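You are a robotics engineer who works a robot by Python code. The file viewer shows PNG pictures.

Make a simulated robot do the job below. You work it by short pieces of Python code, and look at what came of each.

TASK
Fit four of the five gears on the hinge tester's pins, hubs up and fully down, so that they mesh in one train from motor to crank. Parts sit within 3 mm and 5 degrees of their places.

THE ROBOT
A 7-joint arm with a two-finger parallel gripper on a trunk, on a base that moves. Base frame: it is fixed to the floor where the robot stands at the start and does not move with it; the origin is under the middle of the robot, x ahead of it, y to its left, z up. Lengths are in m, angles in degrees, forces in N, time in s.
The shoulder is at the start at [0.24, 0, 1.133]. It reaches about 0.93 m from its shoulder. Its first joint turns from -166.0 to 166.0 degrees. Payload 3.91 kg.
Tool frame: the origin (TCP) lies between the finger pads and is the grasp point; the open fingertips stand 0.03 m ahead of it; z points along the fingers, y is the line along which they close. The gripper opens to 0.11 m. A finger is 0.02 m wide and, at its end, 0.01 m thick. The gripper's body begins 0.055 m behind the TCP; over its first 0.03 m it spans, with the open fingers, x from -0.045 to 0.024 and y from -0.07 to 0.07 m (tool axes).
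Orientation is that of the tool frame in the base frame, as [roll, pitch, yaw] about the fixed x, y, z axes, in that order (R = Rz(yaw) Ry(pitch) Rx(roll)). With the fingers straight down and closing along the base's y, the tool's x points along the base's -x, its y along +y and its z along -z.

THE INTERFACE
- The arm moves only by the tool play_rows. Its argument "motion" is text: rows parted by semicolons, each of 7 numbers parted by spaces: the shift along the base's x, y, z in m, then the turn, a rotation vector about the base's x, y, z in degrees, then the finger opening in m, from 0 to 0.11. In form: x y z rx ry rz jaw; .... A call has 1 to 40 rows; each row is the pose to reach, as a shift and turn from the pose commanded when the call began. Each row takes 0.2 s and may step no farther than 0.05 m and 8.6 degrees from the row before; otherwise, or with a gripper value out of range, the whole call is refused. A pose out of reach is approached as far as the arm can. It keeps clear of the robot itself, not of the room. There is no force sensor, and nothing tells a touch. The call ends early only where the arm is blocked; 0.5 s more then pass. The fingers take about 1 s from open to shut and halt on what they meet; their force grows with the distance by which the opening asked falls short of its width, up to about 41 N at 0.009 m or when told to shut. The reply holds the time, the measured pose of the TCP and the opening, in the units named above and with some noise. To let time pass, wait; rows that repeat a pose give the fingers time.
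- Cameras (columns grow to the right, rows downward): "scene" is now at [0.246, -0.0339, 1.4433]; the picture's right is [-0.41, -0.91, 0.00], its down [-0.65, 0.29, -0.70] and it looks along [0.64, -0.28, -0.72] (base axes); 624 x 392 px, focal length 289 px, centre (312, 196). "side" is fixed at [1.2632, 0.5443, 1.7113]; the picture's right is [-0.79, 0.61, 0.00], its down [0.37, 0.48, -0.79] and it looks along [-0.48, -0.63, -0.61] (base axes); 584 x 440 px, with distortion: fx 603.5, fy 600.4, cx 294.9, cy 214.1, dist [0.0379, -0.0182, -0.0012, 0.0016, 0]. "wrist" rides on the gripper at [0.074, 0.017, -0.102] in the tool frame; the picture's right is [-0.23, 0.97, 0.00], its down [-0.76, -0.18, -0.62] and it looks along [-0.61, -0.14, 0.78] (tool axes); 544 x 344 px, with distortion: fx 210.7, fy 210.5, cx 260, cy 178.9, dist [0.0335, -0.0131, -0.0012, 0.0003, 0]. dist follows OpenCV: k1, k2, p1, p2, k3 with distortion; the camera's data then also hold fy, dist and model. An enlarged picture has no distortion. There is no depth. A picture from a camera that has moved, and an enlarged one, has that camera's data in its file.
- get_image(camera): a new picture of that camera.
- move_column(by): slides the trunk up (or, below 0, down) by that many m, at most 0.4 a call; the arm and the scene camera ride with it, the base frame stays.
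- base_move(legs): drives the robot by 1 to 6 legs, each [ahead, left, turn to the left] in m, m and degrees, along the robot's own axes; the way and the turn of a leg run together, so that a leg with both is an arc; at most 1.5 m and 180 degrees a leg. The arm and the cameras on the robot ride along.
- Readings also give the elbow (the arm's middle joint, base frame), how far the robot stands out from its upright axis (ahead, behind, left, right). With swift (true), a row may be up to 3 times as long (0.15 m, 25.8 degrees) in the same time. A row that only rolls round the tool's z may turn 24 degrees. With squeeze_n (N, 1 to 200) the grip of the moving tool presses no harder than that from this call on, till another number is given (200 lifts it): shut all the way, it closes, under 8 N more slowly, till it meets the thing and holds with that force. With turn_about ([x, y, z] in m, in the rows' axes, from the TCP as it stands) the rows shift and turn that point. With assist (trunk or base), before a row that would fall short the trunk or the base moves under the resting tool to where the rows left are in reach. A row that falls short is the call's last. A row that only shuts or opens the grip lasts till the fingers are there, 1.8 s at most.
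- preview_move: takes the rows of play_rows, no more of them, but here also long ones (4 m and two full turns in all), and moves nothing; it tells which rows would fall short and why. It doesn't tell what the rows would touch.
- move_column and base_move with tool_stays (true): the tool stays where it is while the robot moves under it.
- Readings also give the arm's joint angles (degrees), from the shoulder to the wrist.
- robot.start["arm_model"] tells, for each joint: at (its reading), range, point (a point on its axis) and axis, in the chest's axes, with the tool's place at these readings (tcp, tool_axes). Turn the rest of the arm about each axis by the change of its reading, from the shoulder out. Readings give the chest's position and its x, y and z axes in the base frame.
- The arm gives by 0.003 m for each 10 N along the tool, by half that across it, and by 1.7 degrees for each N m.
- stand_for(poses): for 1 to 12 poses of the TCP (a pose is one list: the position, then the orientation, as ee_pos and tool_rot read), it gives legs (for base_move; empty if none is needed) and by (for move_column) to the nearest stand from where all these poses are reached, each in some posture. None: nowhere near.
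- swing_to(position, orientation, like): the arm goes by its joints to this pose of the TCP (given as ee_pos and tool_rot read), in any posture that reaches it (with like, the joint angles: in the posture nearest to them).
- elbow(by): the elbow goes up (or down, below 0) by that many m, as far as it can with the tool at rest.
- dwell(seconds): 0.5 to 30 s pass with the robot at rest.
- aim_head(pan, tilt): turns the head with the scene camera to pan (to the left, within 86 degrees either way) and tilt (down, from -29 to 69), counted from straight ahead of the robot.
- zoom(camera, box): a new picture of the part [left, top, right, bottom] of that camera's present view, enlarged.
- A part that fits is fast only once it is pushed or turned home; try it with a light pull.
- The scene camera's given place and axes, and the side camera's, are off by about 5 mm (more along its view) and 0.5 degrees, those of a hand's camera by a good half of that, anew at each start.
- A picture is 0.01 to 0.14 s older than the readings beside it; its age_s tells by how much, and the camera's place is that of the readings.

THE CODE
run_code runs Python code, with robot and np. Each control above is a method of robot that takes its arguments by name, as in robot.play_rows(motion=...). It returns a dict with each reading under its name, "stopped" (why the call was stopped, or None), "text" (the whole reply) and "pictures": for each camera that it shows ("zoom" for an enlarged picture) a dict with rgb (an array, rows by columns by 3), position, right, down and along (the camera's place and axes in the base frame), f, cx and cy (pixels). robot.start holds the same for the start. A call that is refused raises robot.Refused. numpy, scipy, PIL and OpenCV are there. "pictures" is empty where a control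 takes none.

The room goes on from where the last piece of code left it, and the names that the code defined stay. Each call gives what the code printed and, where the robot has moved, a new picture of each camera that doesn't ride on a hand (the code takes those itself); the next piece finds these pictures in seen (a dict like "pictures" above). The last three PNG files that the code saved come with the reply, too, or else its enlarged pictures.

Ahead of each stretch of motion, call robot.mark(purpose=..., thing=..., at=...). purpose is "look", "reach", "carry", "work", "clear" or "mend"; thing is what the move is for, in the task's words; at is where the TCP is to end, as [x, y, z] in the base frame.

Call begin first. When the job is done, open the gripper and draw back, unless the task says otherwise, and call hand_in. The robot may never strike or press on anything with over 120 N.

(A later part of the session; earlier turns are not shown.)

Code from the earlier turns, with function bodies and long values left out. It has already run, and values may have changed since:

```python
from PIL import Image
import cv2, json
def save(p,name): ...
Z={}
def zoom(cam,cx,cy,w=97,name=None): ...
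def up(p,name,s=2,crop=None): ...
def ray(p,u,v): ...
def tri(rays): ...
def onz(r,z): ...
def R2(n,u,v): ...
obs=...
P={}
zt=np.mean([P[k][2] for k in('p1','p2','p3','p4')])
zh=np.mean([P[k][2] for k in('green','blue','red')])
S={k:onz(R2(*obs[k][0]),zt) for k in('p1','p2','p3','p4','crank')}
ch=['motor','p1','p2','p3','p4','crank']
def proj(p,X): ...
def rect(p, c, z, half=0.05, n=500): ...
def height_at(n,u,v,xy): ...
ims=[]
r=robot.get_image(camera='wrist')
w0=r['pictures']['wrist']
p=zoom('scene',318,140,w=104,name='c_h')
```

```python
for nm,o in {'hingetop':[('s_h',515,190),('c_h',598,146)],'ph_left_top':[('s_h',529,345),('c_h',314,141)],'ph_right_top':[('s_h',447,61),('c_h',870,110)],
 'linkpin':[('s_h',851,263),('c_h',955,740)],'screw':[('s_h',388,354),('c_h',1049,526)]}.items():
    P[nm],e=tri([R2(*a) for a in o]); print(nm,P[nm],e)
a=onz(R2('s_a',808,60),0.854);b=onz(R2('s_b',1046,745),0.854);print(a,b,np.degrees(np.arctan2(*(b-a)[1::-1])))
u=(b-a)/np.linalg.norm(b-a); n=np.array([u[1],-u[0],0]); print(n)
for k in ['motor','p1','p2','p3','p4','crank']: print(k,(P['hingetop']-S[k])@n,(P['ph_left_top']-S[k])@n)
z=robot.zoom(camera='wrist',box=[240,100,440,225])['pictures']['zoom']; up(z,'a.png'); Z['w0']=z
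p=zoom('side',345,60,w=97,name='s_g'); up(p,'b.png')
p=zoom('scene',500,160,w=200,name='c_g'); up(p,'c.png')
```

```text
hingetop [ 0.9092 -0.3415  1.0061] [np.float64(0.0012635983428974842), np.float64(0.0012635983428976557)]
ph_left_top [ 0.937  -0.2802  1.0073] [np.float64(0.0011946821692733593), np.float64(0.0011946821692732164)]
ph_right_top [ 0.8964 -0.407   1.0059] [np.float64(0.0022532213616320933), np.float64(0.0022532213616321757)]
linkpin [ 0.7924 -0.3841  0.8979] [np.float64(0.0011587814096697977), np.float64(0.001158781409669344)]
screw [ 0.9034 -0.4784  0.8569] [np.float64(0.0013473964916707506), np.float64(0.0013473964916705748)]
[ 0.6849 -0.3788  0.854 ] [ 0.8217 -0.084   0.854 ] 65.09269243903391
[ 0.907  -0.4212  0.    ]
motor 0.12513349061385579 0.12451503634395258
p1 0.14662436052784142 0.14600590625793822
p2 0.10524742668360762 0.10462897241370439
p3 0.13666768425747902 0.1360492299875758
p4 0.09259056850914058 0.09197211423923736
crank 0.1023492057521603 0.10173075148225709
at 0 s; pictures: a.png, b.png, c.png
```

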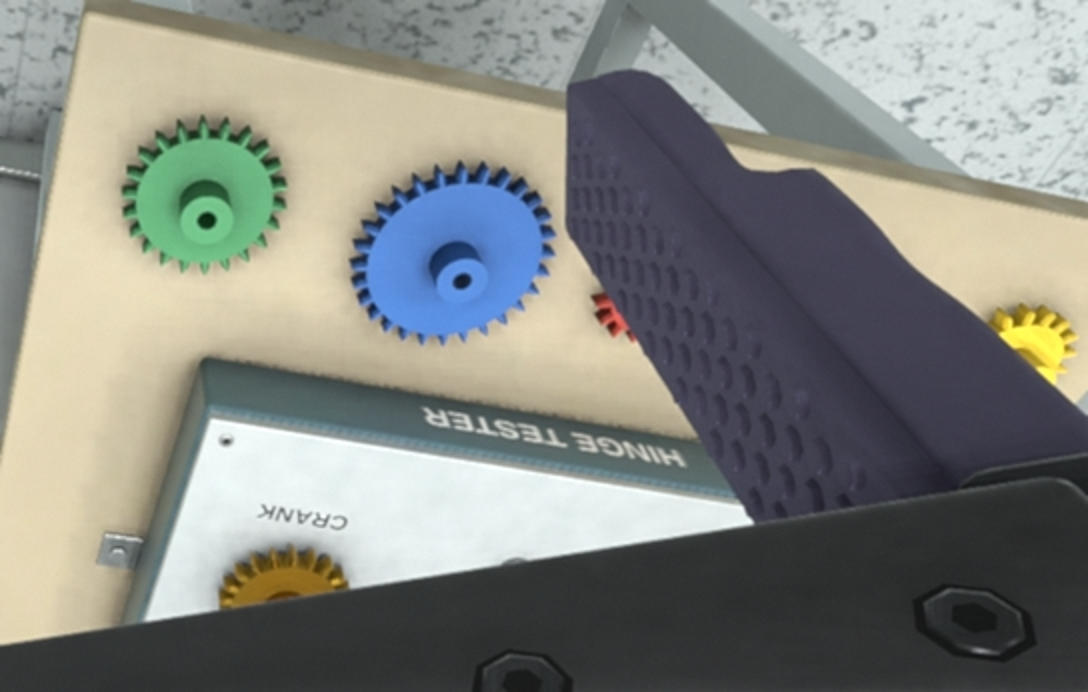

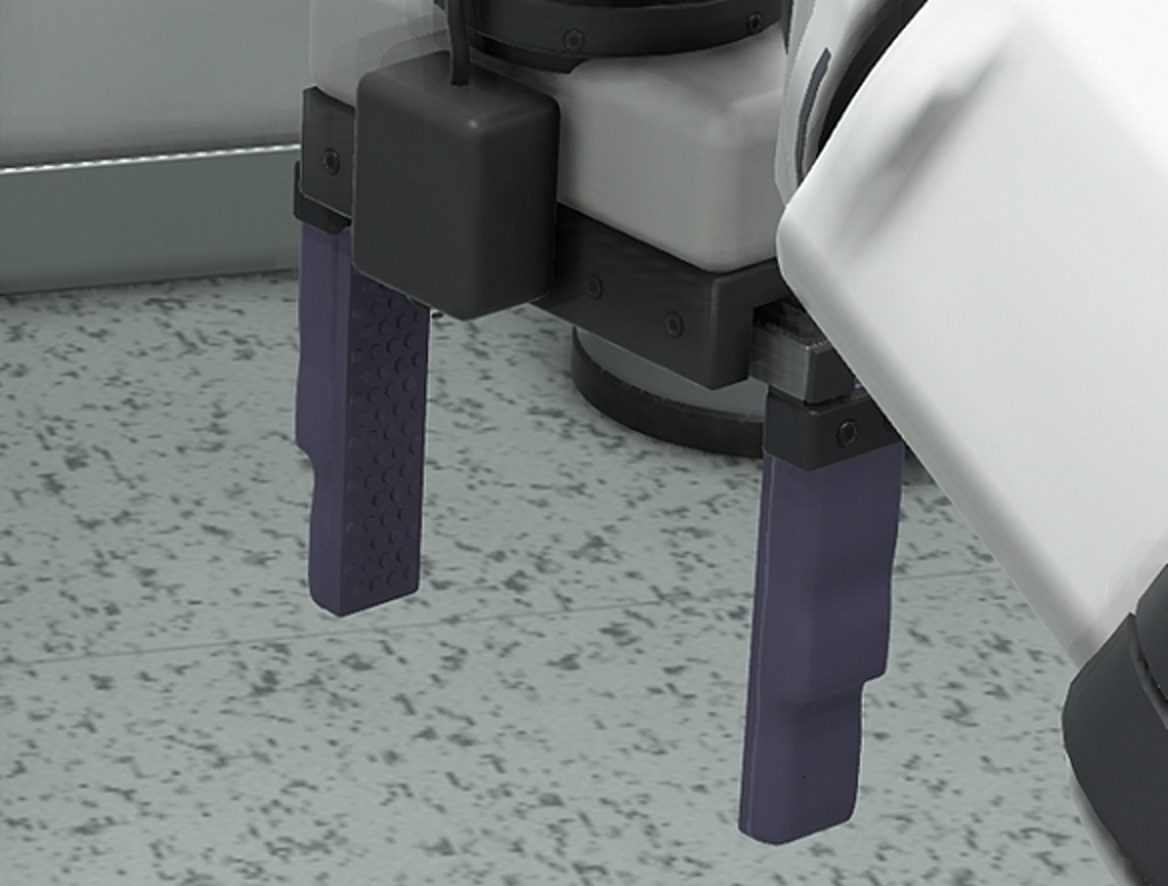

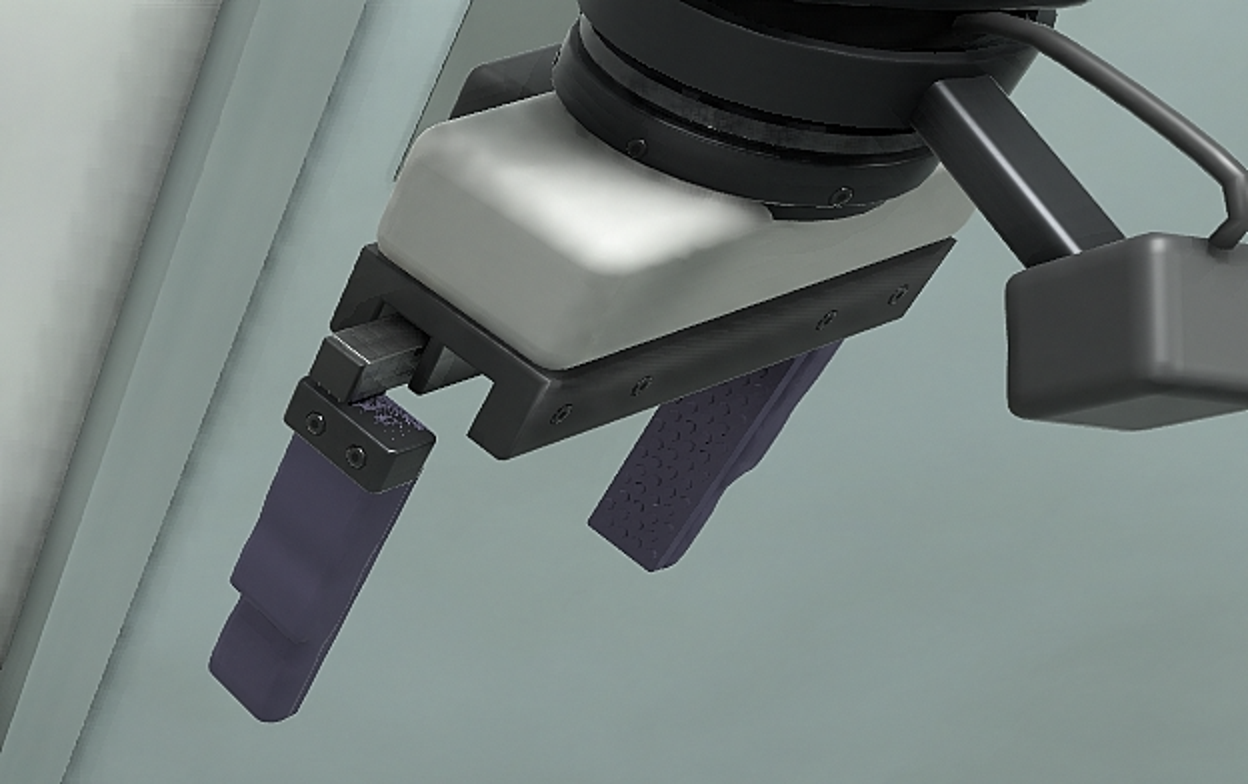

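```python
from scipy.spatial.transform import Rotation as Rot
from scipy.optimize import least_squares
st=robot.start
def pose(r): return np.array(r['ee_pos']),Rot.from_euler('xyz',r['tool_rot'],degrees=True).as_matrix()
t0,Rt0=pose(st)
for sx in(-1,1):
  for sy in (-1,1):
    X=t0+Rt0@np.array([0.01*sx,0.055*sy,0.03])
    print(sx,sy,X,2*proj(Z['s_g'],X),2*proj(Z['c_g'],X),2*proj(Z['w0'],X),2*proj(w0,X))
print(tri([R2('s_g',345,615),R2('c_g',588,522)]),tri([R2('s_g',419,592),R2('c_g',652,571)]))
for k,uv in (('green',(206,220)),('blue',(462,280))): print(k,onz(R2('w0',*uv),0.8295),P[k])
# box on the -x side
for uv in((356,265),(466,318),(360,85),(478,122)):
    o,d=R2('s_g',*uv)
    print(uv,[ (o+d*(t0[1]+yy-o[1])/d[1]-t0).round(3) for yy in(-0.025,0.025)])
print(z['position'],z['right'],z['down'],z['along'],z['f'],z['cx'],z['cy'],z['rgb'].shape)
print(robot.stand_for(poses=[[0.828,-0.168,0.9,180,0,155],[0.851,-0.217,0.9,180,0,155],[0.818,-0.32,0.9,180,0,155],[0.5875,-0.369,0.846,180,0,155],[0.759,-0.014,0.846,180,0,155],[0.851,-0.217,0.96,180,0,155]])['text'])
```

```text
-1 -1 [ 0.4363 -0.4265  1.1304] [[339.2107 633.1086]] [[558.4062 538.0468]] [[-248.3963  368.5927]] [[389.8763 333.6739]]
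-1 1 [ 0.4363 -0.3165  1.1306] [[734.8743 841.4732]] [[214.919  667.5687]] [[557.9486 209.1648]] [[683.0551 275.5546]]
1 -1 [ 0.4163 -0.4265  1.1304] [[420.9937 605.6094]] [[623.2769 588.7426]] [[-312.0539  246.0583]] [[366.4738 289.0798]]
1 1 [ 0.4163 -0.3165  1.1306] [[818.0799 810.9689]] [[274.1308 726.125 ]] [[559.1312  58.1315]] [[683.8508 220.2801]]
(array([ 0.4338, -0.4295,  1.1344]), [np.float64(0.002221274216748218), np.float64(0.002221274216748112)]) (array([ 0.4149, -0.4304,  1.1336]), [np.float64(0.0022952115306699816), np.float64(0.0022952115306696967)])
green [ 0.5907 -0.37    0.8295] [ 0.5875 -0.3696  0.8297]
blue [ 0.6441 -0.2676  0.8295] [ 0.6416 -0.2675  0.8294]
(356, 265) [array([ 0.034, -0.025,  0.057]), array([0.077, 0.025, 0.083])]
(466, 318) [array([ 0.008, -0.025,  0.04 ]), array([0.052, 0.025, 0.068])]
(360, 85) [array([ 0.035, -0.025,  0.089]), array([0.077, 0.025, 0.114])]
(478, 122) [array([ 0.007, -0.025,  0.076]), array([0.051, 0.025, 0.101])]
[ 0.3555 -0.356   1.264 ] [ 0.2266  0.974  -0.0005] [ 0.7615 -0.1768  0.6237] [ 0.6074 -0.1417 -0.7817] 582.4 55.1 217.5 (346, 544, 3)
legs: [[0.075, -0.075, 0.0]]
by: 0.0
at 0 s; pictures: scene, side
```

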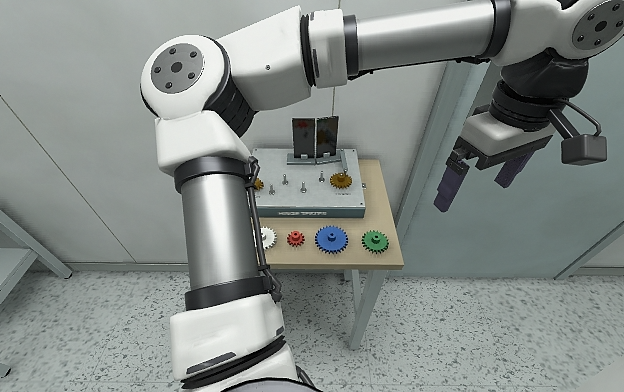

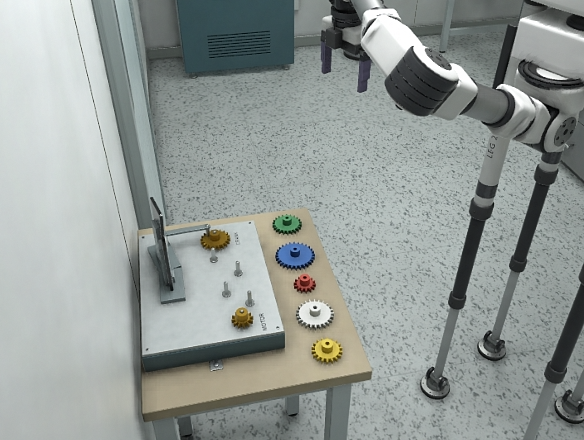

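```python
def Rdown(yaw): return Rot.from_euler('xyz',[180,0,180+yaw],degrees=True)
cmd={'p':t0.copy(),'R':Rot.from_matrix(Rt0),'j':0.11}
def rows_for(poses):
    out=[]
    for p,R,j in poses:
        d=np.array(p)-cmd['p']; rv=(R*cmd['R'].inv()).as_rotvec(degrees=True)
        out.append(' '.join(f'{x:.5f}' for x in d)+' '+' '.join(f'{x:.3f}' for x in rv)+f' {j:.4f}')
    return '; '.join(out)
seq=[]
for g,pn in(('green','p1'),('red','p2'),('blue','p3'),('yellow','p4')):
    for k,zz in((g,0.90),(g,0.846),(g,0.95),(pn,0.95),(pn,0.90),(pn,0.95)):
        seq.append(([S[k][0],S[k][1],zz],Rdown(-25),0.05))
for i in range(0,24,6):
    print(robot.preview_move(motion=rows_for(seq[i:i+6]))['text']);print()
for ps in ([[0.828,-0.168,0.9,180,0,155]],[[0.851,-0.217,0.9,180,0,155]],[[0.851,-0.217,0.95,180,0,155]],[[0.818,-0.32,0.9,180,0,155]],[[0.818,-0.32,0.95,180,0,155]]):
    print(ps,robot.stand_for(poses=ps)['text'])
```

```text
every row is in reach

every row is in reach

every row is in reach

every row is in reach

[[0.828, -0.168, 0.9, 180, 0, 155]] legs: [[0.075, 0.0, 0.0]]
by: 0.0
[[0.851, -0.217, 0.9, 180, 0, 155]] legs: [[0.075, 0.0, 0.0]]
by: 0.0
[[0.851, -0.217, 0.95, 180, 0, 155]] legs: [[0.075, 0.0, 0.0]]
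by: 0.0
[[0.818, -0.32, 0.9, 180, 0, 155]] legs: [[0.075, -0.075, 0.0]]
by: 0.0
[[0.818, -0.32, 0.95, 180, 0, 155]] legs: [[0.075, -0.075, 0.0]]
by: 0.0
at 0 s; pictures: scene, side
```

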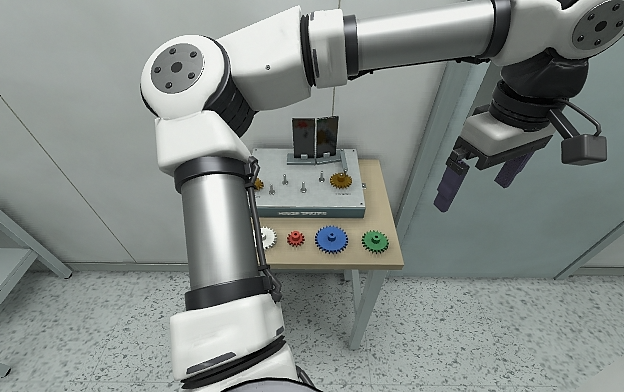

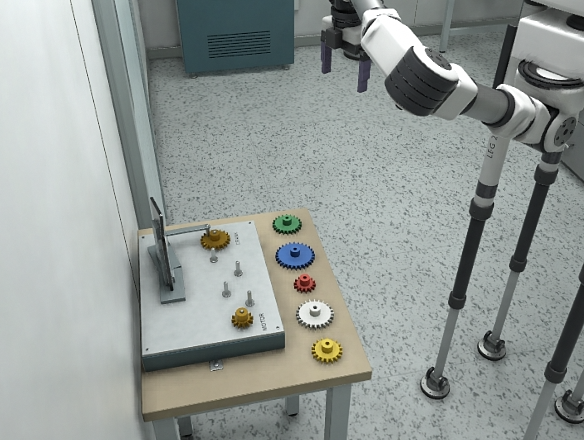

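```python
N={'motor':12,'green':22,'red':14,'blue':28,'yellow':18,'crank':20,'white':24}
from PIL import ImageDraw
def overlay(p,c,z,n,ph,half=None,size=520):
    half=half or (n*0.0015+0.009)
    im=Image.fromarray(rect(p,c,z,half,size)); d=ImageDraw.Draw(im); s=size/2/half
    rr=(n*0.0015-0.00375)*s; d.ellipse([size/2-rr,size/2-rr,size/2+rr,size/2+rr],outline=(255,0,255))
    for i in range(n):
        a=np.radians(ph+360/n*i)
        for r in (n*0.0015-0.002,n*0.0015+0.003):
            x,y=size/2+r*s*np.cos(a),size/2-r*s*np.sin(a); d.ellipse([x-1.5,y-1.5,x+1.5,y+1.5],fill=(0,255,255))
    return np.array(im)
def phase(p,c,z,n,r0=-0.003,r1=0.001,arc=None,key=None):
    a=np.radians(np.arange(0,360,0.25)); rs=np.linspace(n*0.0015+r0,n*0.0015+r1,9)
    A,Rr=np.meshgrid(a,rs)
    uv=proj(p,np.stack([c[0]+Rr.ravel()*np.cos(A.ravel()),c[1]+Rr.ravel()*np.sin(A.ravel()),np.full(A.size,z)],-1)).reshape(*A.shape,2).astype(np.float32)-0.5
    im=cv2.remap(p['rgb'],uv[...,0],uv[...,1],cv2.INTER_LINEAR).astype(float)
    v=-np.linalg.norm(im-key,axis=-1).mean(0)
    v=v-np.convolve(np.r_[v,v,v],np.ones(int(1440/n))/int(1440/n),'same')[1440:2880]
    w=np.ones_like(a)
    if arc is not None: w=(np.cos(a-np.radians(arc[0]))>np.cos(np.radians(arc[1])))*1.0
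    return np.degrees(np.angle((w*v*np.exp(1j*n*a)).sum()))/n%(360/n)
PH={};ims=[]
for k,nm,z in (('green','s_c',0.813),('blue','s_c',0.813),('red','s_d',0.813),('yellow','s_e',0.813),('motor','s_b',0.8675),('crank','s_a',0.8675)):
    p=Z[nm]; q=proj(p,np.array([S[k][0]+0.6*(N[k]*0.0015-0.005),S[k][1]+0.8*(N[k]*0.0015-0.005),z]))[0].astype(int)
    key=p['rgb'][q[1],q[0]].astype(float)
    PH[k]=phase(p,S[k],z,N[k],key=key); print(k,PH[k],360/N[k],key)
    ims.append(overlay(p,S[k],z,N[k],PH[k]))
Image.fromarray(np.vstack([np.hstack(ims[:3]),np.hstack(ims[3:])])).save('a.png')
```

```text
green 6.599872848536526 16.363636363636363 [ 98. 159. 115.]
blue 4.117342959845667 12.857142857142858 [ 98. 137. 197.]
red 9.206638999153714 25.714285714285715 [175.  89.  80.]
yellow 11.19772295009634 20.0 [229. 207.  86.]
motor 17.729159070855104 30.0 [96. 72. 21.]
crank 1.2536886112002144 18.0 [115.  87.  27.]
at 0 s; pictures: a.png
```

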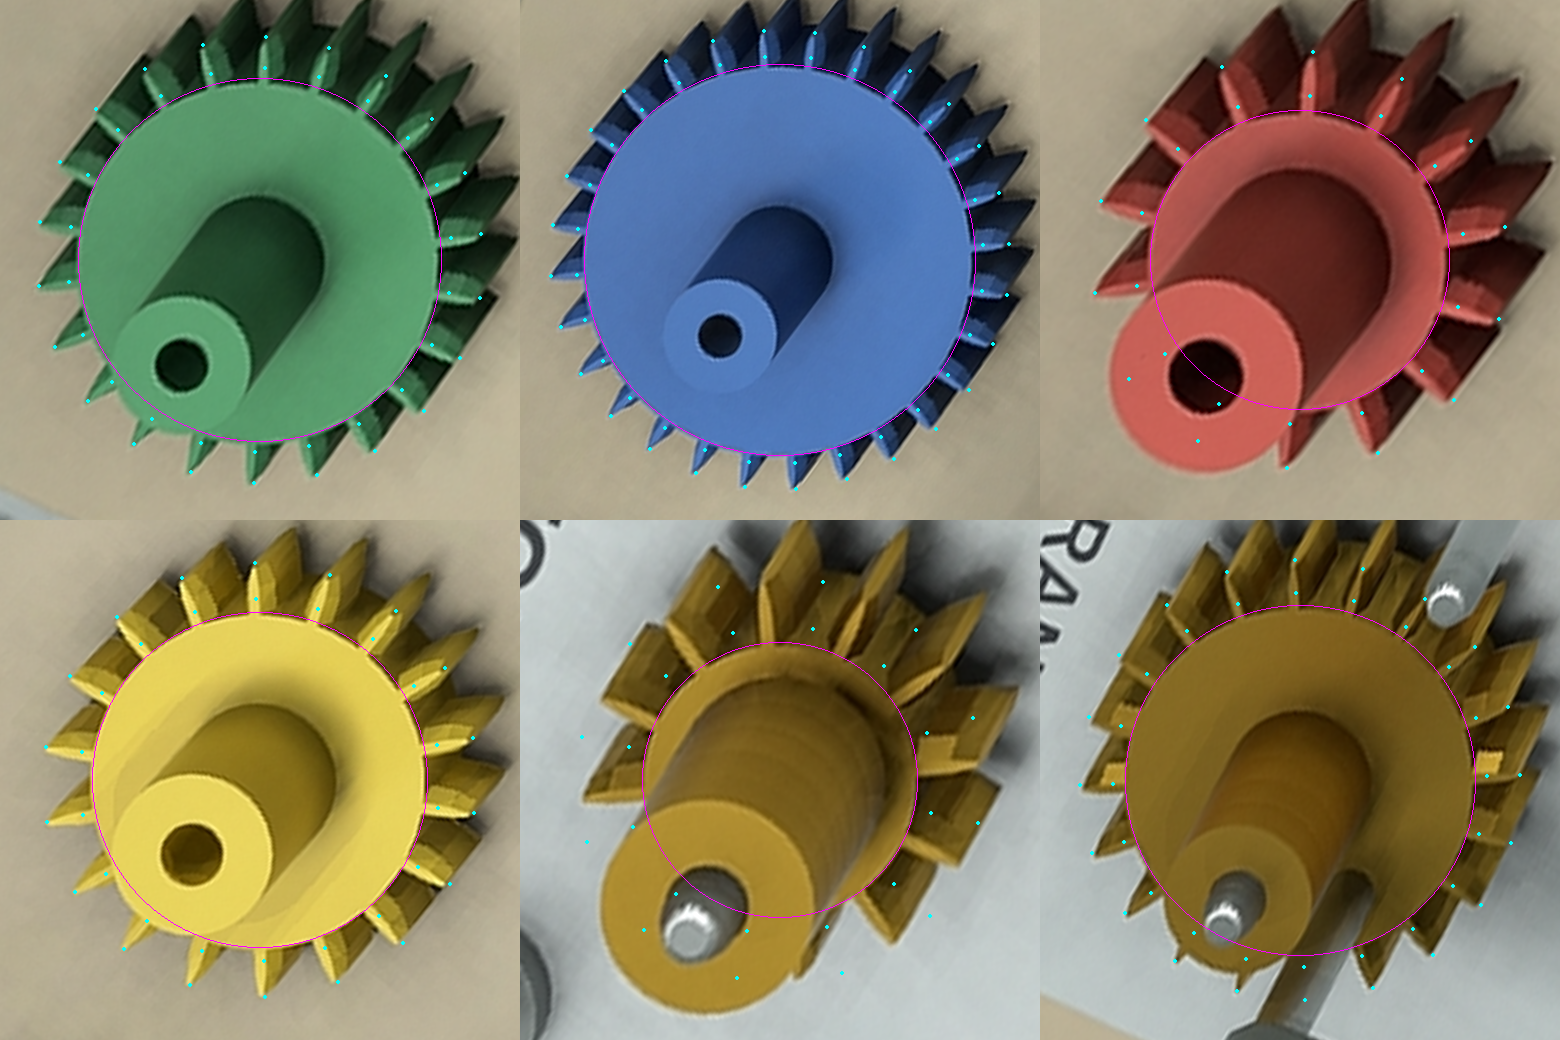

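```python
PH['motor']=5.2;PH['crank']=1.6
chain=[('motor','motor'),('green','p1'),('red','p2'),('blue','p3'),('yellow','p4'),('crank','crank')]
def ang(a,b): return np.degrees(np.arctan2(b[1]-a[1],b[0]-a[0]))
def wrap(x,p): return (x+p/2)%p-p/2
def next_phase(pa,na,A,nb,B,e=0):
    th=ang(A,B); sA=(pa-th)/(360/na); sB=sA+0.5+e
    return (th+180-sB*360/nb)%(360/nb)
def mesh_err(pa,na,A,pb,nb,B):
    th=ang(A,B); return wrap(-(pb-th-180)/(360/nb)-(pa-th)/(360/na)-0.5,1)
def run_chain(es,pos):
    ph=[PH['motor']]
    for i in range(5): ph.append(next_phase(ph[-1],N[chain[i][0]],pos[chain[i][1]],N[chain[i+1][0]],pos[chain[i+1][1]],es[i]))
    return ph
ph=run_chain([0]*5,S); print(ph, 'closing error (pitch)',wrap(ph[-1]-PH['crank'],18)/18)
E=wrap(ph[-1]-PH['crank'],18)/18
ph=run_chain([E/5*s for s in (1,-1,1,-1,1)],S); print(ph)
for (g,_),t in list(zip(chain,ph))[1:5]: print(g,'turn',wrap(t-PH[g],360/N[g]))

from scipy.interpolate import CubicSpline, PchipInterpolator
LOG=[]
def play(poses,**kw):
    r=robot.play_rows(motion=rows_for(poses),**kw)
    cmd['p'],cmd['R'],cmd['j']=np.array(poses[-1][0],float),poses[-1][1],poses[-1][2]
    LOG.append((cmd['p'].copy(),r))
    print('stopped:',r['stopped'],'| t',r['time'],'pos',r['ee_pos'],'cmd',cmd['p'].round(4),'rot',r['tool_rot'],'w',r['gripper_width'],'q',r['joint angles'],'chest',r['chest position'])
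    return r
def path(pts,R1=None,j1=None,vmax=0.04,nmin=2,jspan=(0,1),rspan=(0,1)):
    # smooth Bezier-like path from the commanded pose through control points
    C=np.array([cmd['p']]+[np.array(p,float) for p in pts])
    from scipy.interpolate import BSpline
    k=min(3,len(C)-1); kn=np.r_[[0]*k,np.linspace(0,1,len(C)-k+1),[1]*k]
    Q=BSpline(kn,C,k)(np.linspace(0,1,400)); s=np.r_[0,np.cumsum(np.linalg.norm(np.diff(Q,axis=0),axis=1))]
    R1=R1 if R1 is not None else cmd['R']; j1=cmd['j'] if j1 is None else j1
    rv=(R1*cmd['R'].inv()).as_rotvec()
    n=int(max(nmin,np.ceil(s[-1]*1.57/vmax),np.ceil(np.degrees(np.linalg.norm(rv))*1.57/7/(rspan[1]-rspan[0]))))
    out=[]
    for i in range(1,n+1):
        f=0.5-0.5*np.cos(np.pi*i/n)
        p=np.array([np.interp(f*s[-1],s,Q[:,a]) for a in range(3)]) if s[-1]>1e-7 else C[-1]
        fr=np.clip((f-rspan[0])/(rspan[1]-rspan[0]),0,1); fj=np.clip((f-jspan[0])/(jspan[1]-jspan[0]),0,1)
        out.append((p,Rot.from_rotvec(rv*fr)*cmd['R'],cmd['j']+(j1-cmd['j'])*fj))
    return out
g=np.array([0.589,-0.3697])
ps=path([[g[0],g[1],1.0],[g[0],g[1],0.89]],Rdown(-25),0.05,vmax=0.045)
print(len(ps),robot.preview_move(motion=rows_for(ps))['text'])
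robot.mark(purpose='reach',thing='green gear',at=[g[0],g[1],0.846])
r=play(ps)
w=robot.get_image(camera='wrist'); print({k:v for k,v in w.items() if k!='pictures'}); up(w['pictures']['wrist'],'a.png')
```

```text
[5.2, np.float64(2.181187116103427), np.float64(23.01401034071177), np.float64(9.155798782292461), np.float64(4.552096679861421), np.float64(1.9891881553846957)] closing error (pitch) 0.02162156418803867
[5.2, np.float64(2.1104256333062033), np.float64(23.23640357236018), np.float64(8.989003858556142), np.float64(4.89804170687006), np.float64(1.599999999999966)]
green turn -4.489447215230323
red turn -11.684521141079248
blue turn 4.871660898710475
yellow turn -6.29968124322628
12 every row is in reach
stopped: None | t 3.2 pos [0.5891, -0.3704, 0.8907] cmd [ 0.589  -0.3697  0.89  ] rot [-179.9, -0.1, 155.1] w 0.0542 q [-4.0, 90.6, 95.8, 101.4, 90.5, 84.1, 107.5] chest [0.1402, -0.0001, 1.1334]
{'stopped': None, 'text': 'taken', 'taken': ''}
at 3 s; pictures: scene, side, a.png
```

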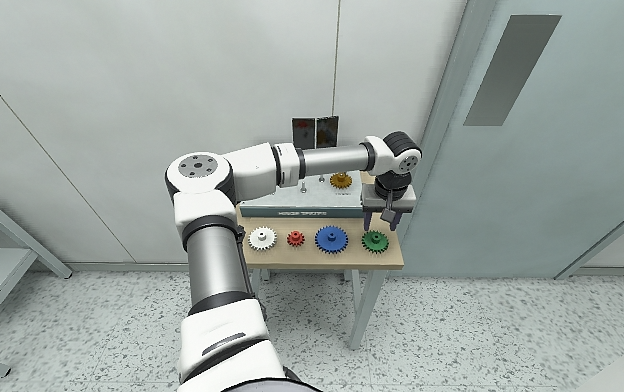

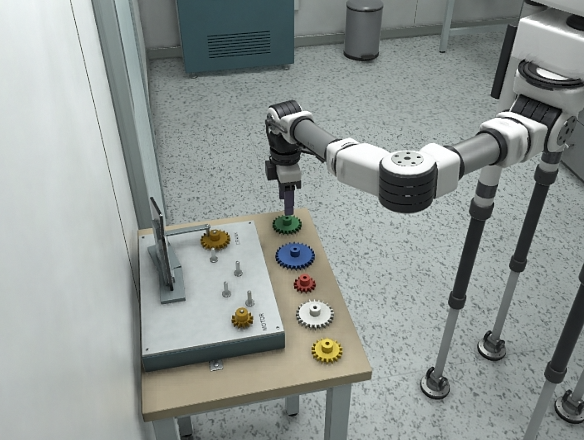

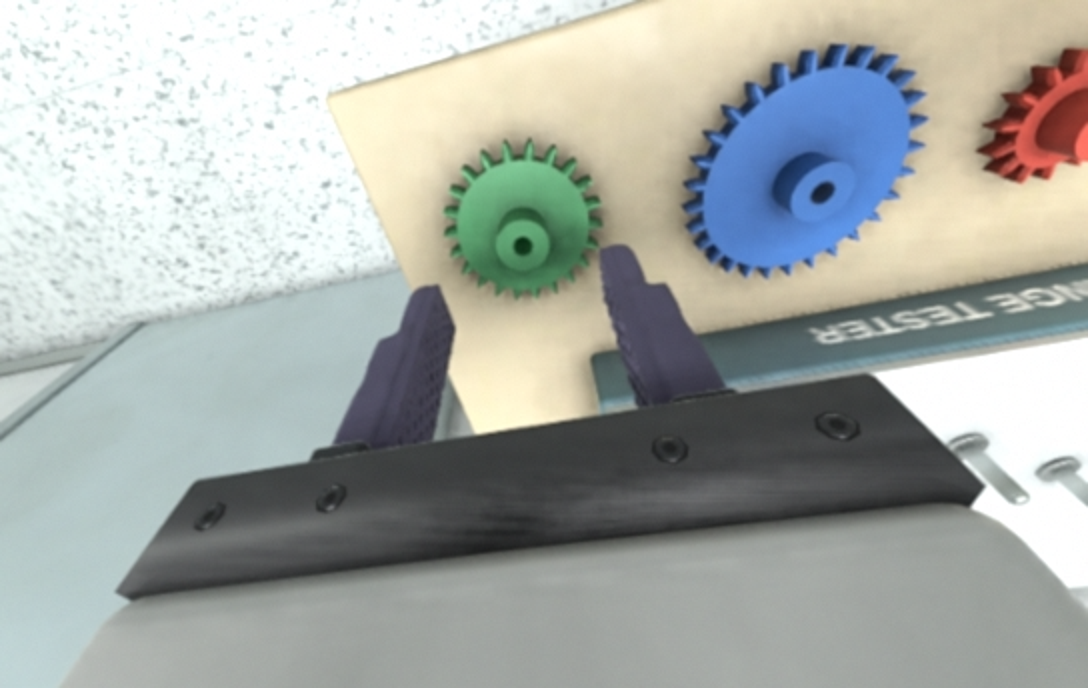

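```python
Z['W1']=w['pictures']['wrist']; Z['W0']=w0
p=zoom('wrist',262,125,w=130,name='w1a'); up(p,'a.png'); print({a:b for a,b in p.items() if a!='rgb'})
p=zoom('wrist',410,85,w=150,name='w1b')
p=zoom('wrist',498,235,w=91,name='w1c')
p=zoom('side',288,205,w=97,name='s1'); up(p,'b.png')
p=zoom('scene',382,228,w=104,name='c1'); up(p,'c.png')
```

```text
{'position': array([ 0.5302, -0.3236,  0.9934]), 'right': array([ 0.6155,  0.7881, -0.002 ]), 'down': array([ 0.6175, -0.4806,  0.6227]), 'along': array([ 0.4898, -0.3846, -0.7825]), 'f': 883.3, 'cx': 263.6, 'cy': 399.2, 'age_s': 0.019}
at 3 s; pictures: a.png, b.png, c.png
```

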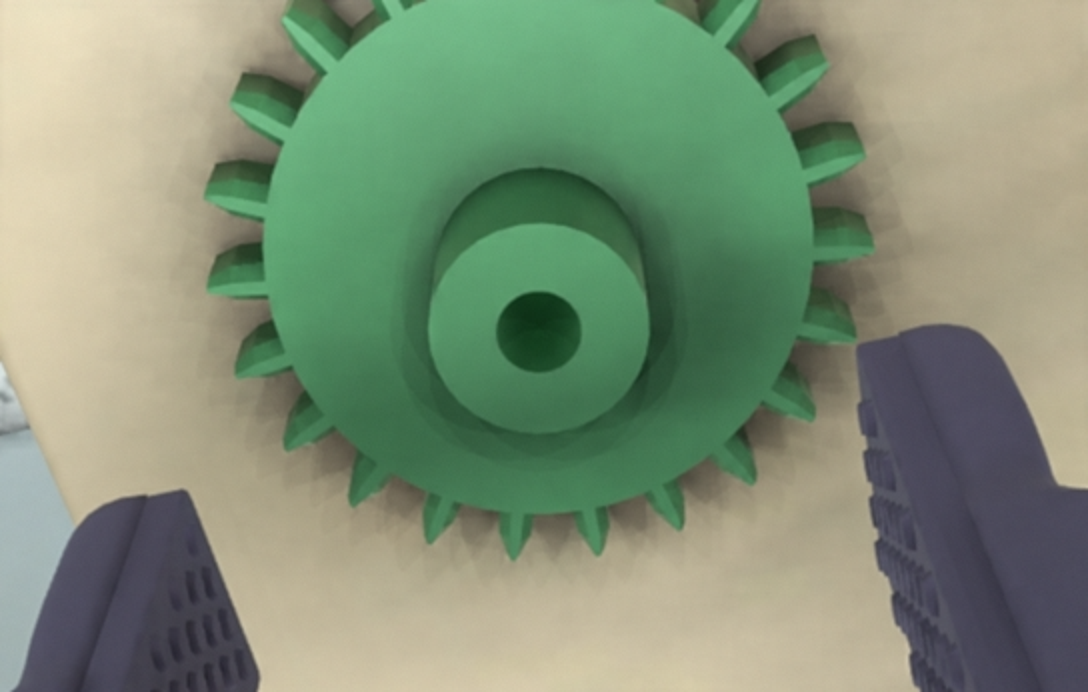

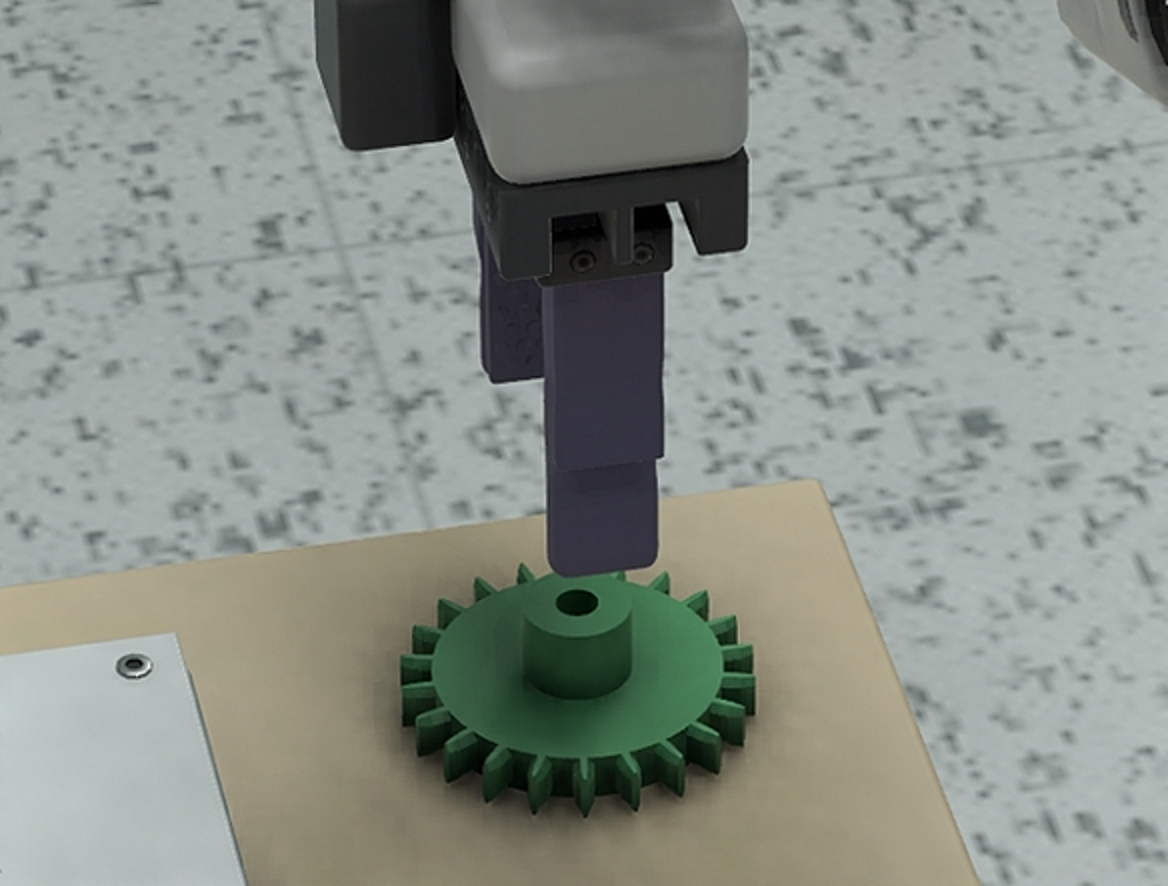

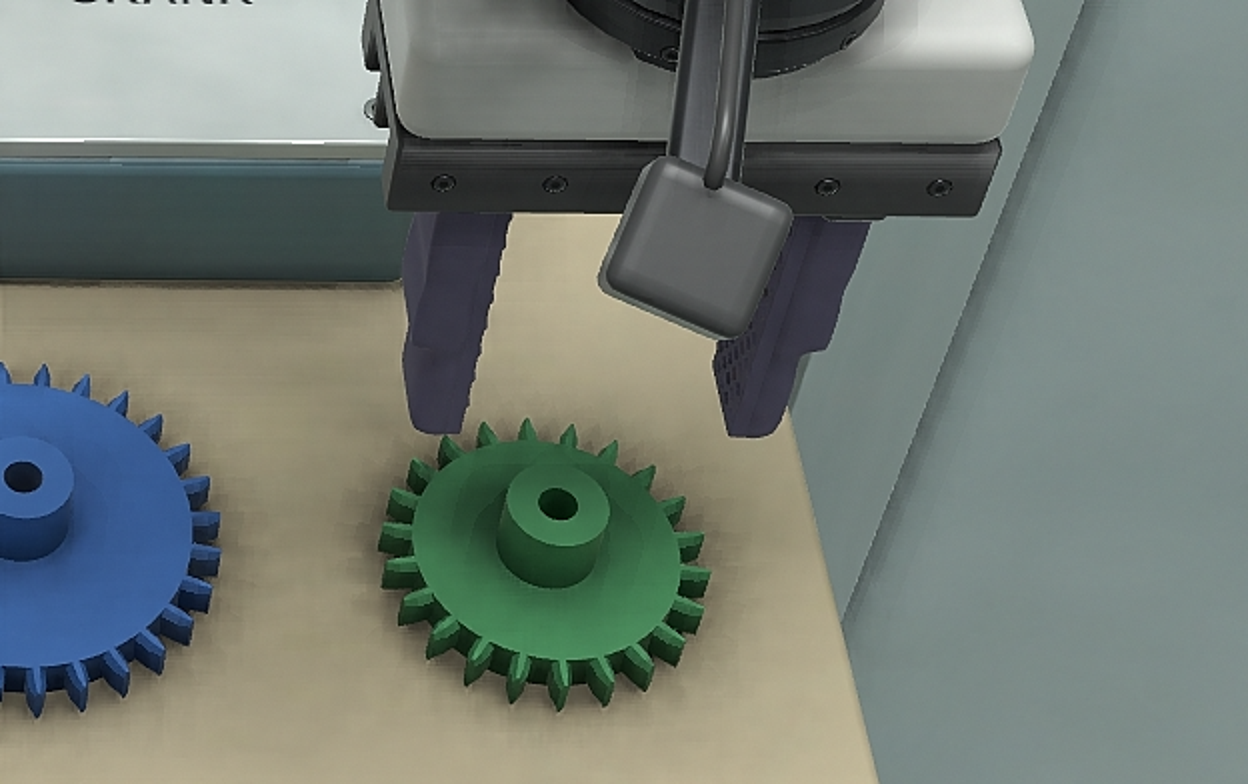

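```python
def camR(p): 
    M=np.array([p['right'],p['down'],p['along']]).T
    U,_,V=np.linalg.svd(M); return U@V
# nominal mount from the start
Mw=Rt0.T@camR(w0); mw=Rt0.T@(w0['position']-t0); print(mw,Mw)
def tool_from_wrist(p):
    R=camR(p)@Mw.T; return p['position']-R@mw,R
print(tool_from_wrist(Z['w1a'])[0],tool_from_wrist(Z['W1'])[0],tool_from_wrist(Z['w1b'])[0], pose(r)[0])
up(Z['w1b'],'a.png');up(Z['w1c'],'b.png')
p=zoom('wrist',262,235,w=400,name='w1d'); up(p,'c.png')
```

```text
[ 0.0708  0.0158 -0.1035] [[-0.2266 -0.7614 -0.6074]
 [ 0.974  -0.1757 -0.1431]
 [ 0.0022 -0.624   0.7814]]
[ 0.5877 -0.3676  0.8898] [ 0.5877 -0.3676  0.8898] [ 0.5877 -0.3676  0.8898] [ 0.5891 -0.3704  0.8907]
Traceback (most recent call last):
  File "code14", line 11, in <module>
    p=zoom('wrist',262,235,w=400,name='w1d'); up(p,'c.png')
  File "code2", line 6, in zoom
    r=robot.zoom(camera=cam,box=[int(cx-w/2),int(cy-h/2),int(cx+w/2),int(cy+h/2)])
Refused: 361 is not a number from 0 to 344
at 3 s; pictures: a.png, b.png
```

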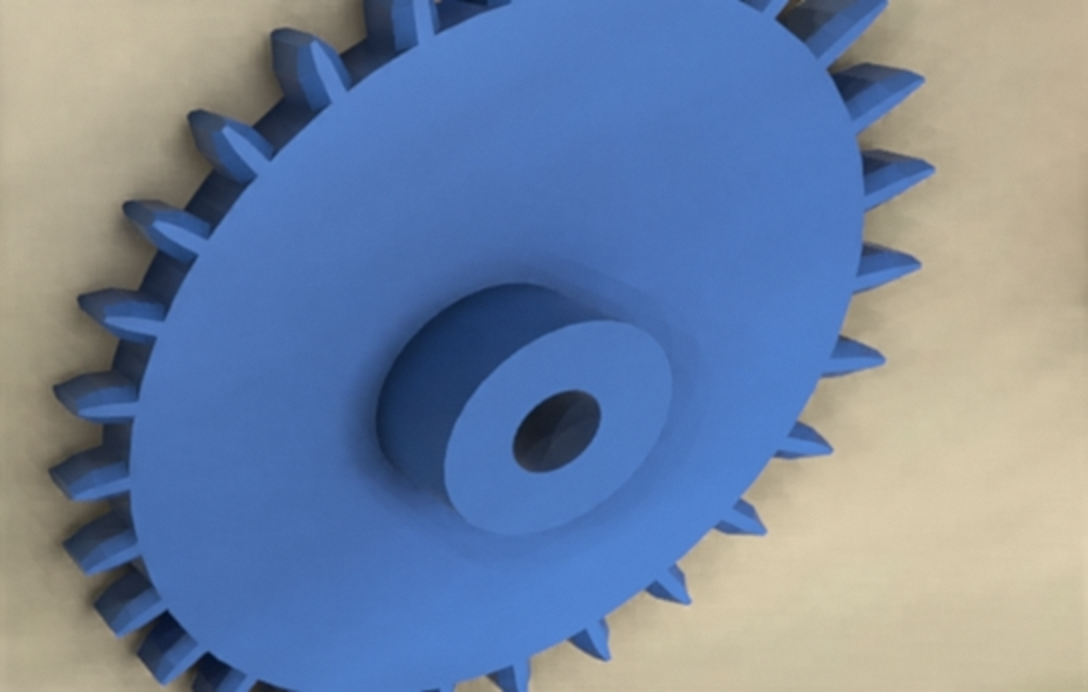

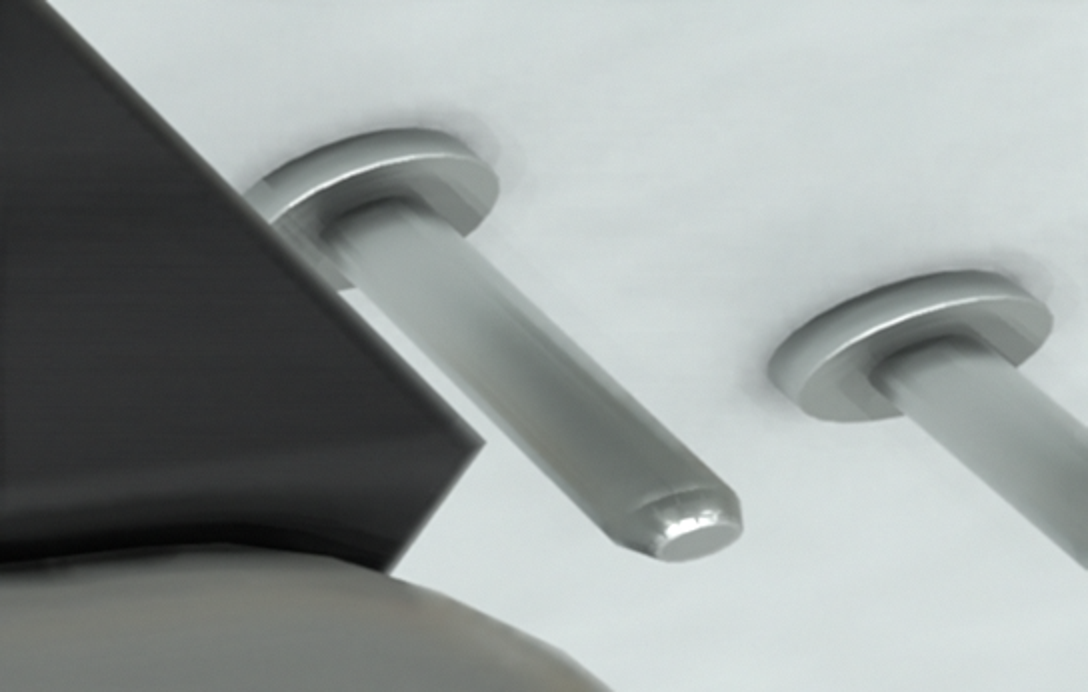

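```python
mw=np.array([0.074,0.017,-0.102])
Mw=np.array(st['arm_model']['tool_axes']).T; U,_,V=np.linalg.svd(Mw); Mw=(U@V).T@camR(w0)
VIEW={'w0':0,'W0':0,'s_g':0,'c_g':0,'W1':1,'w1a':1,'w1b':1,'w1c':1,'s1':1,'c1':1}
TP={0:tool_from_wrist(w0),1:tool_from_wrist(Z['W1'])}
WID={0:0.11,1:0.05}
OBS=[]
for k,o in obs.items():
    for a in o: OBS.append((k,)+a+(1.5,))
OBS+=[('motor','s_b',610,538,1.5),('white','s_d',649,562,1.5),('yellow','s_e',653,549,1.5),
('tc','s_c',770,33,3),('tc','c_c',1246,716,3),('pc','s_c',128,187,2),('pc','c_c',784,21,2),
('ht','s_h',515,190,2),('ht','c_h',598,146,2),('lp','s_h',851,263,1.5),('lp','c_h',955,740,1.5),('sb','s_h',388,354,1.5),('sb','c_h',1049,526,1.5),
('sf','s_a',808,60,1.5),('sf','w0',226,440,1.5),('sf','s_c',86,217,1.5),('sm','s_b',1046,745,1.5),
('green','w0',206,220,1.5),('blue','w0',462,280,1.5),('green','w1a',539,332,1.5),('blue','w1b',557,431,1.5),('p3','w1c',699,543,2),('w1','w1c',928,360,5),
('tc','W1',329,97,2),
('F-+','w1a',187,490,2),('F--','w1a',259,678,3),('F++','w1a',857,345,2),('F++','w0',568,85,2),('F+-','w0',567,228,3),('F-+','W0',362,301,1.5),('F--','W0',386,343,1.5),
('F--','s_g',345,615,2),('F-+','s_g',419,592,2),('F+-','s_g',739,828,2),('F--','c_g',588,522,2),('F-+','c_g',652,571,2),('F--','s1',494,383,2),
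('F++','c1',461,433,2),('F-+','c1',729,437,2),('F--','c1',713,364,3),
('R0','W1',208,516,1.5),('R1','W1',331,498,1.5),('R2','W1',670,449,1.5),('R3','W1',838,426,1.5),
('R0','c1',939,187,1.5),('R1','c1',827,187,1.5),('R2','c1',555,184,1.5),('R3','c1',442,183,1.5),
('R0','c_g',899,294,1.5),('R1','c_g',826,319,1.5),('R2','c_g',642,385,1.5),('R3','c_g',562,413,1.5)]
X0={k:S[k].copy() for k in S}
for k in('w1','w2','w3','w4'): X0[k]=P[k].copy()
X0.update(tc=np.array([0.5018,-0.4004,0.8025]),pc=np.array([0.6727,-0.3841,0.8537]),ht=P['hingetop'],lp=P['linkpin'],sb=P['screw'],sf=np.array([0.6849,-0.3788,0.855]),sm=np.array([0.8217,-0.084,0.855]))
def kind(n): return {'s':'side','c':'scene','w':'wrist','W':'wrist'}[n[0]]
TX0={}  # points riding with the tool (held gears)
def BA(verbose=True,sp=0.0007,sr=0.1):
    names=list(X0); views=list(TP); tn=list(TX0)
    def unpack(x):
        D={'side':x[0:6],'scene':x[6:12],'wrist':x[12:18],'f':x[18:21],'r':x[21:25]}; i=25
        D['T']={};D['X']={};D['TX']={}
        for v in views: D['T'][v]=x[i:i+7]; i+=7
        for n in names: D['X'][n]=X0[n]+x[i:i+3]; i+=3
        for n in tn: D['TX'][n]=TX0[n]+x[i:i+3]; i+=3
        return D
    def tool(D,v):
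        return TP[v][0]+D['T'][v][:3],Rot.from_rotvec(D['T'][v][3:6]).as_matrix()@TP[v][1]
    def cam(D,n):
        p=dict(Z[n]); k=kind(n); d=D[k]
        if k=='wrist':
            t,R=tool(D,VIEW[n]); C=R@Mw@Rot.from_rotvec(d[3:]).as_matrix(); o=t+R@(mw+d[:3])
        else:
            C=camR(p); o=p['position']+C@d[:3]; C=C@Rot.from_rotvec(d[3:]).as_matrix()
        p.update(position=o,right=C[:,0],down=C[:,1],along=C[:,2]); return p
    def point(D,k,n):
        if k in D['X']: return D['X'][k]
        v=VIEW[n]; t,R=tool(D,v)
        if k in D['TX']: L=D['TX'][k]
        elif k[0]=='F':
            sy=1 if k[1]=='+' else -1; sx=1 if k[2]=='+' else -1
            L=np.array([sx*(0.01+D['f'][0]),sy*((WID[v]+D['T'][v][6])/2+D['f'][1]),0.03+D['f'][2]])
        else:
            i=int(k[1]); L=np.array([0.024+D['r'][0],[-0.052-D['r'][1],-0.028-D['r'][2],0.028+D['r'][2],0.052+D['r'][1]][i],-0.06+D['r'][3]])
        return t+R@L
    def res(x,det=False):
        D=unpack(x); C={n:cam(D,n) for n in set(o[1] for o in OBS)}; out=[]
        for k,n,u,v,s in OBS:
            e=2*proj(C[n],point(D,k,n))[0]-np.array([u,v]); out+=list(e/s)
            if det and np.abs(e/s).max()>2: print('  res',k,n,e.round(1))
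        for k in('side','scene'): out+=list(D[k][:3]/[0.004,0.004,0.008])+list(D[k][3:]/np.radians(0.4))
        out+=list(D['wrist'][:3]/0.003)+list(D['wrist'][3:]/np.radians(0.3))
        out+=list(D['f']/[0.0007,0.001,0.0007])+list(D['r']/[0.002,0.02,0.02,0.02])
        for v in views: out+=list(D['T'][v][:3]/sp)+list(D['T'][v][3:6]/np.radians(sr))+[D['T'][v][6]/0.0007]
        X=D['X']
        for n in names: out+=list((X[n]-X0[n])/0.05)
        for n in tn: out+=list((D['TX'][n]-TX0[n])/0.02)
        for grp in (['p1','p2','p3','p4','motor','crank'],['w1','w2','w3','w4'],['green','blue','red','white','yellow'],['sf','sm','sb']):
            out+=[(X[a][2]-X[grp[0]][2])/0.0001 for a in grp[1:]]
        for i in'1234': out+=list((X['p'+i]-X['w'+i])[:2]/0.0001)
        out+=extra(D)
        return np.array(out)
    n=25+7*len(views)+3*len(names)+3*len(tn)
    s=least_squares(res,np.zeros(n),x_scale=0.001,loss='soft_l1',f_scale=2)
    D=unpack(s.x); D['cam']=lambda n:cam(D,n); D['tool']=lambda v:tool(D,v)
    if verbose:
        res(s.x,True); print('cost',s.cost,len(s.fun)-n)
        for k in('side','scene','wrist'): print(k,D[k][:3]*1000,np.degrees(D[k][3:]))
        print('f',D['f']*1000,'r',D['r']*1000)
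        for v in views: print('view',v,tool(D,v)[0],D['T'][v][:3]*1000,np.degrees(D['T'][v][3:6]),D['T'][v][6]*1000)
        for k in('motor','p1','p2','p3','p4','crank','w1','green','red','blue','yellow'): print(k,D['X'][k])
        print([round(1000*np.linalg.norm(D['X'][a]-D['X'][b]),2) for a,b in zip(ch,ch[1:])])
        for k in tn: print(k,D['TX'][k])
    return D
def extra(D): return []
D=BA()
t,R=D['tool'](1); print('green in tool',R.T@(D['X']['green']-t), Rot.from_matrix(R).as_euler('xyz',degrees=True))
```

```text
res w1 w1c [ 772.5 -387.4]
cost 485.6382229597232 174
side [-2.4699  0.6179 -4.216 ] [-0.092   0.0183 -0.2361]
scene [-3.0403 -0.5564  7.4946] [-0.2051  0.1123  0.0289]
wrist [-2.0759 -1.7427  1.0244] [0.3617 0.2105 0.0095]
f [-0.4394  1.4271 -0.0925] r [-0.5716 -6.2449 -2.9621 -3.7272]
view 0 [ 0.4284 -0.3731  1.1616] [-1.1131 -0.1067 -0.411 ] [ 0.0539 -0.0297 -0.0155] -1.2782349984700794
view 1 [ 0.5907 -0.3702  0.8918] [0.8129 0.0635 0.4562] [0.0523 0.0417 0.0577] 2.5623402185530875
motor [ 0.8694 -0.135   0.883 ]
p1 [ 0.8303 -0.1686  0.883 ]
p2 [ 0.8534 -0.2173  0.883 ]
p3 [ 0.8018 -0.2535  0.8831]
p4 [ 0.8199 -0.3205  0.883 ]
crank [ 0.7872 -0.3676  0.883 ]
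w1 [ 0.8303 -0.1686  0.8525]
green [ 0.5897 -0.369   0.8263]
red [ 0.6832 -0.1805  0.8263]
blue [ 0.6433 -0.2666  0.8263]
yellow [ 0.7604 -0.0136  0.8263]
[np.float64(51.49), np.float64(53.89), np.float64(63.06), np.float64(69.35), np.float64(57.34)]
green in tool [0.0012 0.0007 0.0655] [-179.9487   -0.1606  155.1468]
at 3 s; pictures: none, as the robot has not moved
```

```python
OBS=[(('w2',)+o[1:] if o[:2]==('w1','w1c') else o) for o in OBS]
D=BA()
t,R=D['tool'](1); off=t-cmd['p']; print('off',off)
G=D['X']['green']; tgt=np.array([G[0],G[1],G[2]-0.016+0.0025+0.03])-off; print(tgt)
robot.mark(purpose='reach',thing='green gear',at=list(tgt))
ps=path([[tgt[0],tgt[1],tgt[2]+0.02],tgt],j1=0.038,vmax=0.02)
ps+=[(tgt,cmd['R'],0.0)]
r=play(ps,squeeze_n=30)
def snap(v,wid=None):
    n='W%d'%v; Z[n]=robot.get_image(camera='wrist')['pictures']['wrist']; VIEW[n]=v; TP[v]=tool_from_wrist(Z[n]); WID[v]=wid; CM[v]=cmd['p'].copy(); print('tool from cam',TP[v][0],TP[v][0]-cmd['p'],Rot.from_matrix(TP[v][1]).as_euler('xyz',degrees=True)); return Z[n]
CM={}
def zv(cam,cx,cy,w,name,v):
    W,H={'side':(584,440),'scene':(624,392),'wrist':(544,344)}[cam]; h=w*H/W
    cx=min(max(cx,w/2),W-w/2); cy=min(max(cy,h/2),H-h/2)
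    p=zoom(cam,cx,cy,w,name); VIEW[name]=v; return p
snap(2,r['gripper_width'])
up(zv('wrist',260,140,170,'w2a',2),'a.png'); up(zv('side',288,215,97,'s2',2),'b.png'); up(zv('scene',378,235,104,'c2',2),'c.png')
```

```text
cost 23.57329321661109 174
side [-0.0446  0.912  -3.8802] [-0.0752 -0.0874 -0.2297]
scene [-4.0179 -0.4174  7.7026] [-0.2096  0.2025 -0.0339]
wrist [-2.1127 -1.4807  1.0304] [0.3556 0.0975 0.0327]
f [-0.4316  1.4322 -0.1054] r [-0.683  -6.1399 -2.9007 -3.6514]
view 0 [ 0.4285 -0.373   1.1616] [-0.9555  0.0159 -0.3545] [ 0.0569 -0.0007  0.0055] -1.2801893900900667
view 1 [ 0.5907 -0.3704  0.8917] [ 0.7612 -0.1261  0.4131] [-0.0351  0.0509  0.0121] 2.575611512734893
motor [ 0.8689 -0.1352  0.8827]
p1 [ 0.8298 -0.1685  0.8827]
p2 [ 0.8531 -0.2174  0.8827]
p3 [ 0.8015 -0.2542  0.8827]
p4 [ 0.8197 -0.3207  0.8827]
crank [ 0.7871 -0.3679  0.8827]
w1 [ 0.8299 -0.1685  0.8524]
green [ 0.5897 -0.3694  0.8261]
red [ 0.683  -0.1808  0.8261]
blue [ 0.6433 -0.2671  0.8261]
yellow [ 0.7599 -0.0137  0.8261]
[np.float64(51.35), np.float64(54.14), np.float64(63.32), np.float64(69.0), np.float64(57.37)]
off [ 0.0017 -0.0007  0.0017]
[ 0.588  -0.3687  0.8409]
stopped: None | t 6.6 pos [0.5881, -0.3697, 0.842] cmd [ 0.588  -0.3687  0.8409] rot [180.0, -0.1, 155.1] w 0.0209 q [-3.5, 87.2, 100.2, 100.4, 94.6, 80.5, 107.5] chest [0.1402, -0.0001, 1.1334]
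tool from cam [ 0.5891 -0.37    0.8425] [ 0.0011 -0.0012  0.0016] [-179.9472   -0.1686  154.9464]
at 7 s; pictures: scene, side, a.png, b.png, c.png
```

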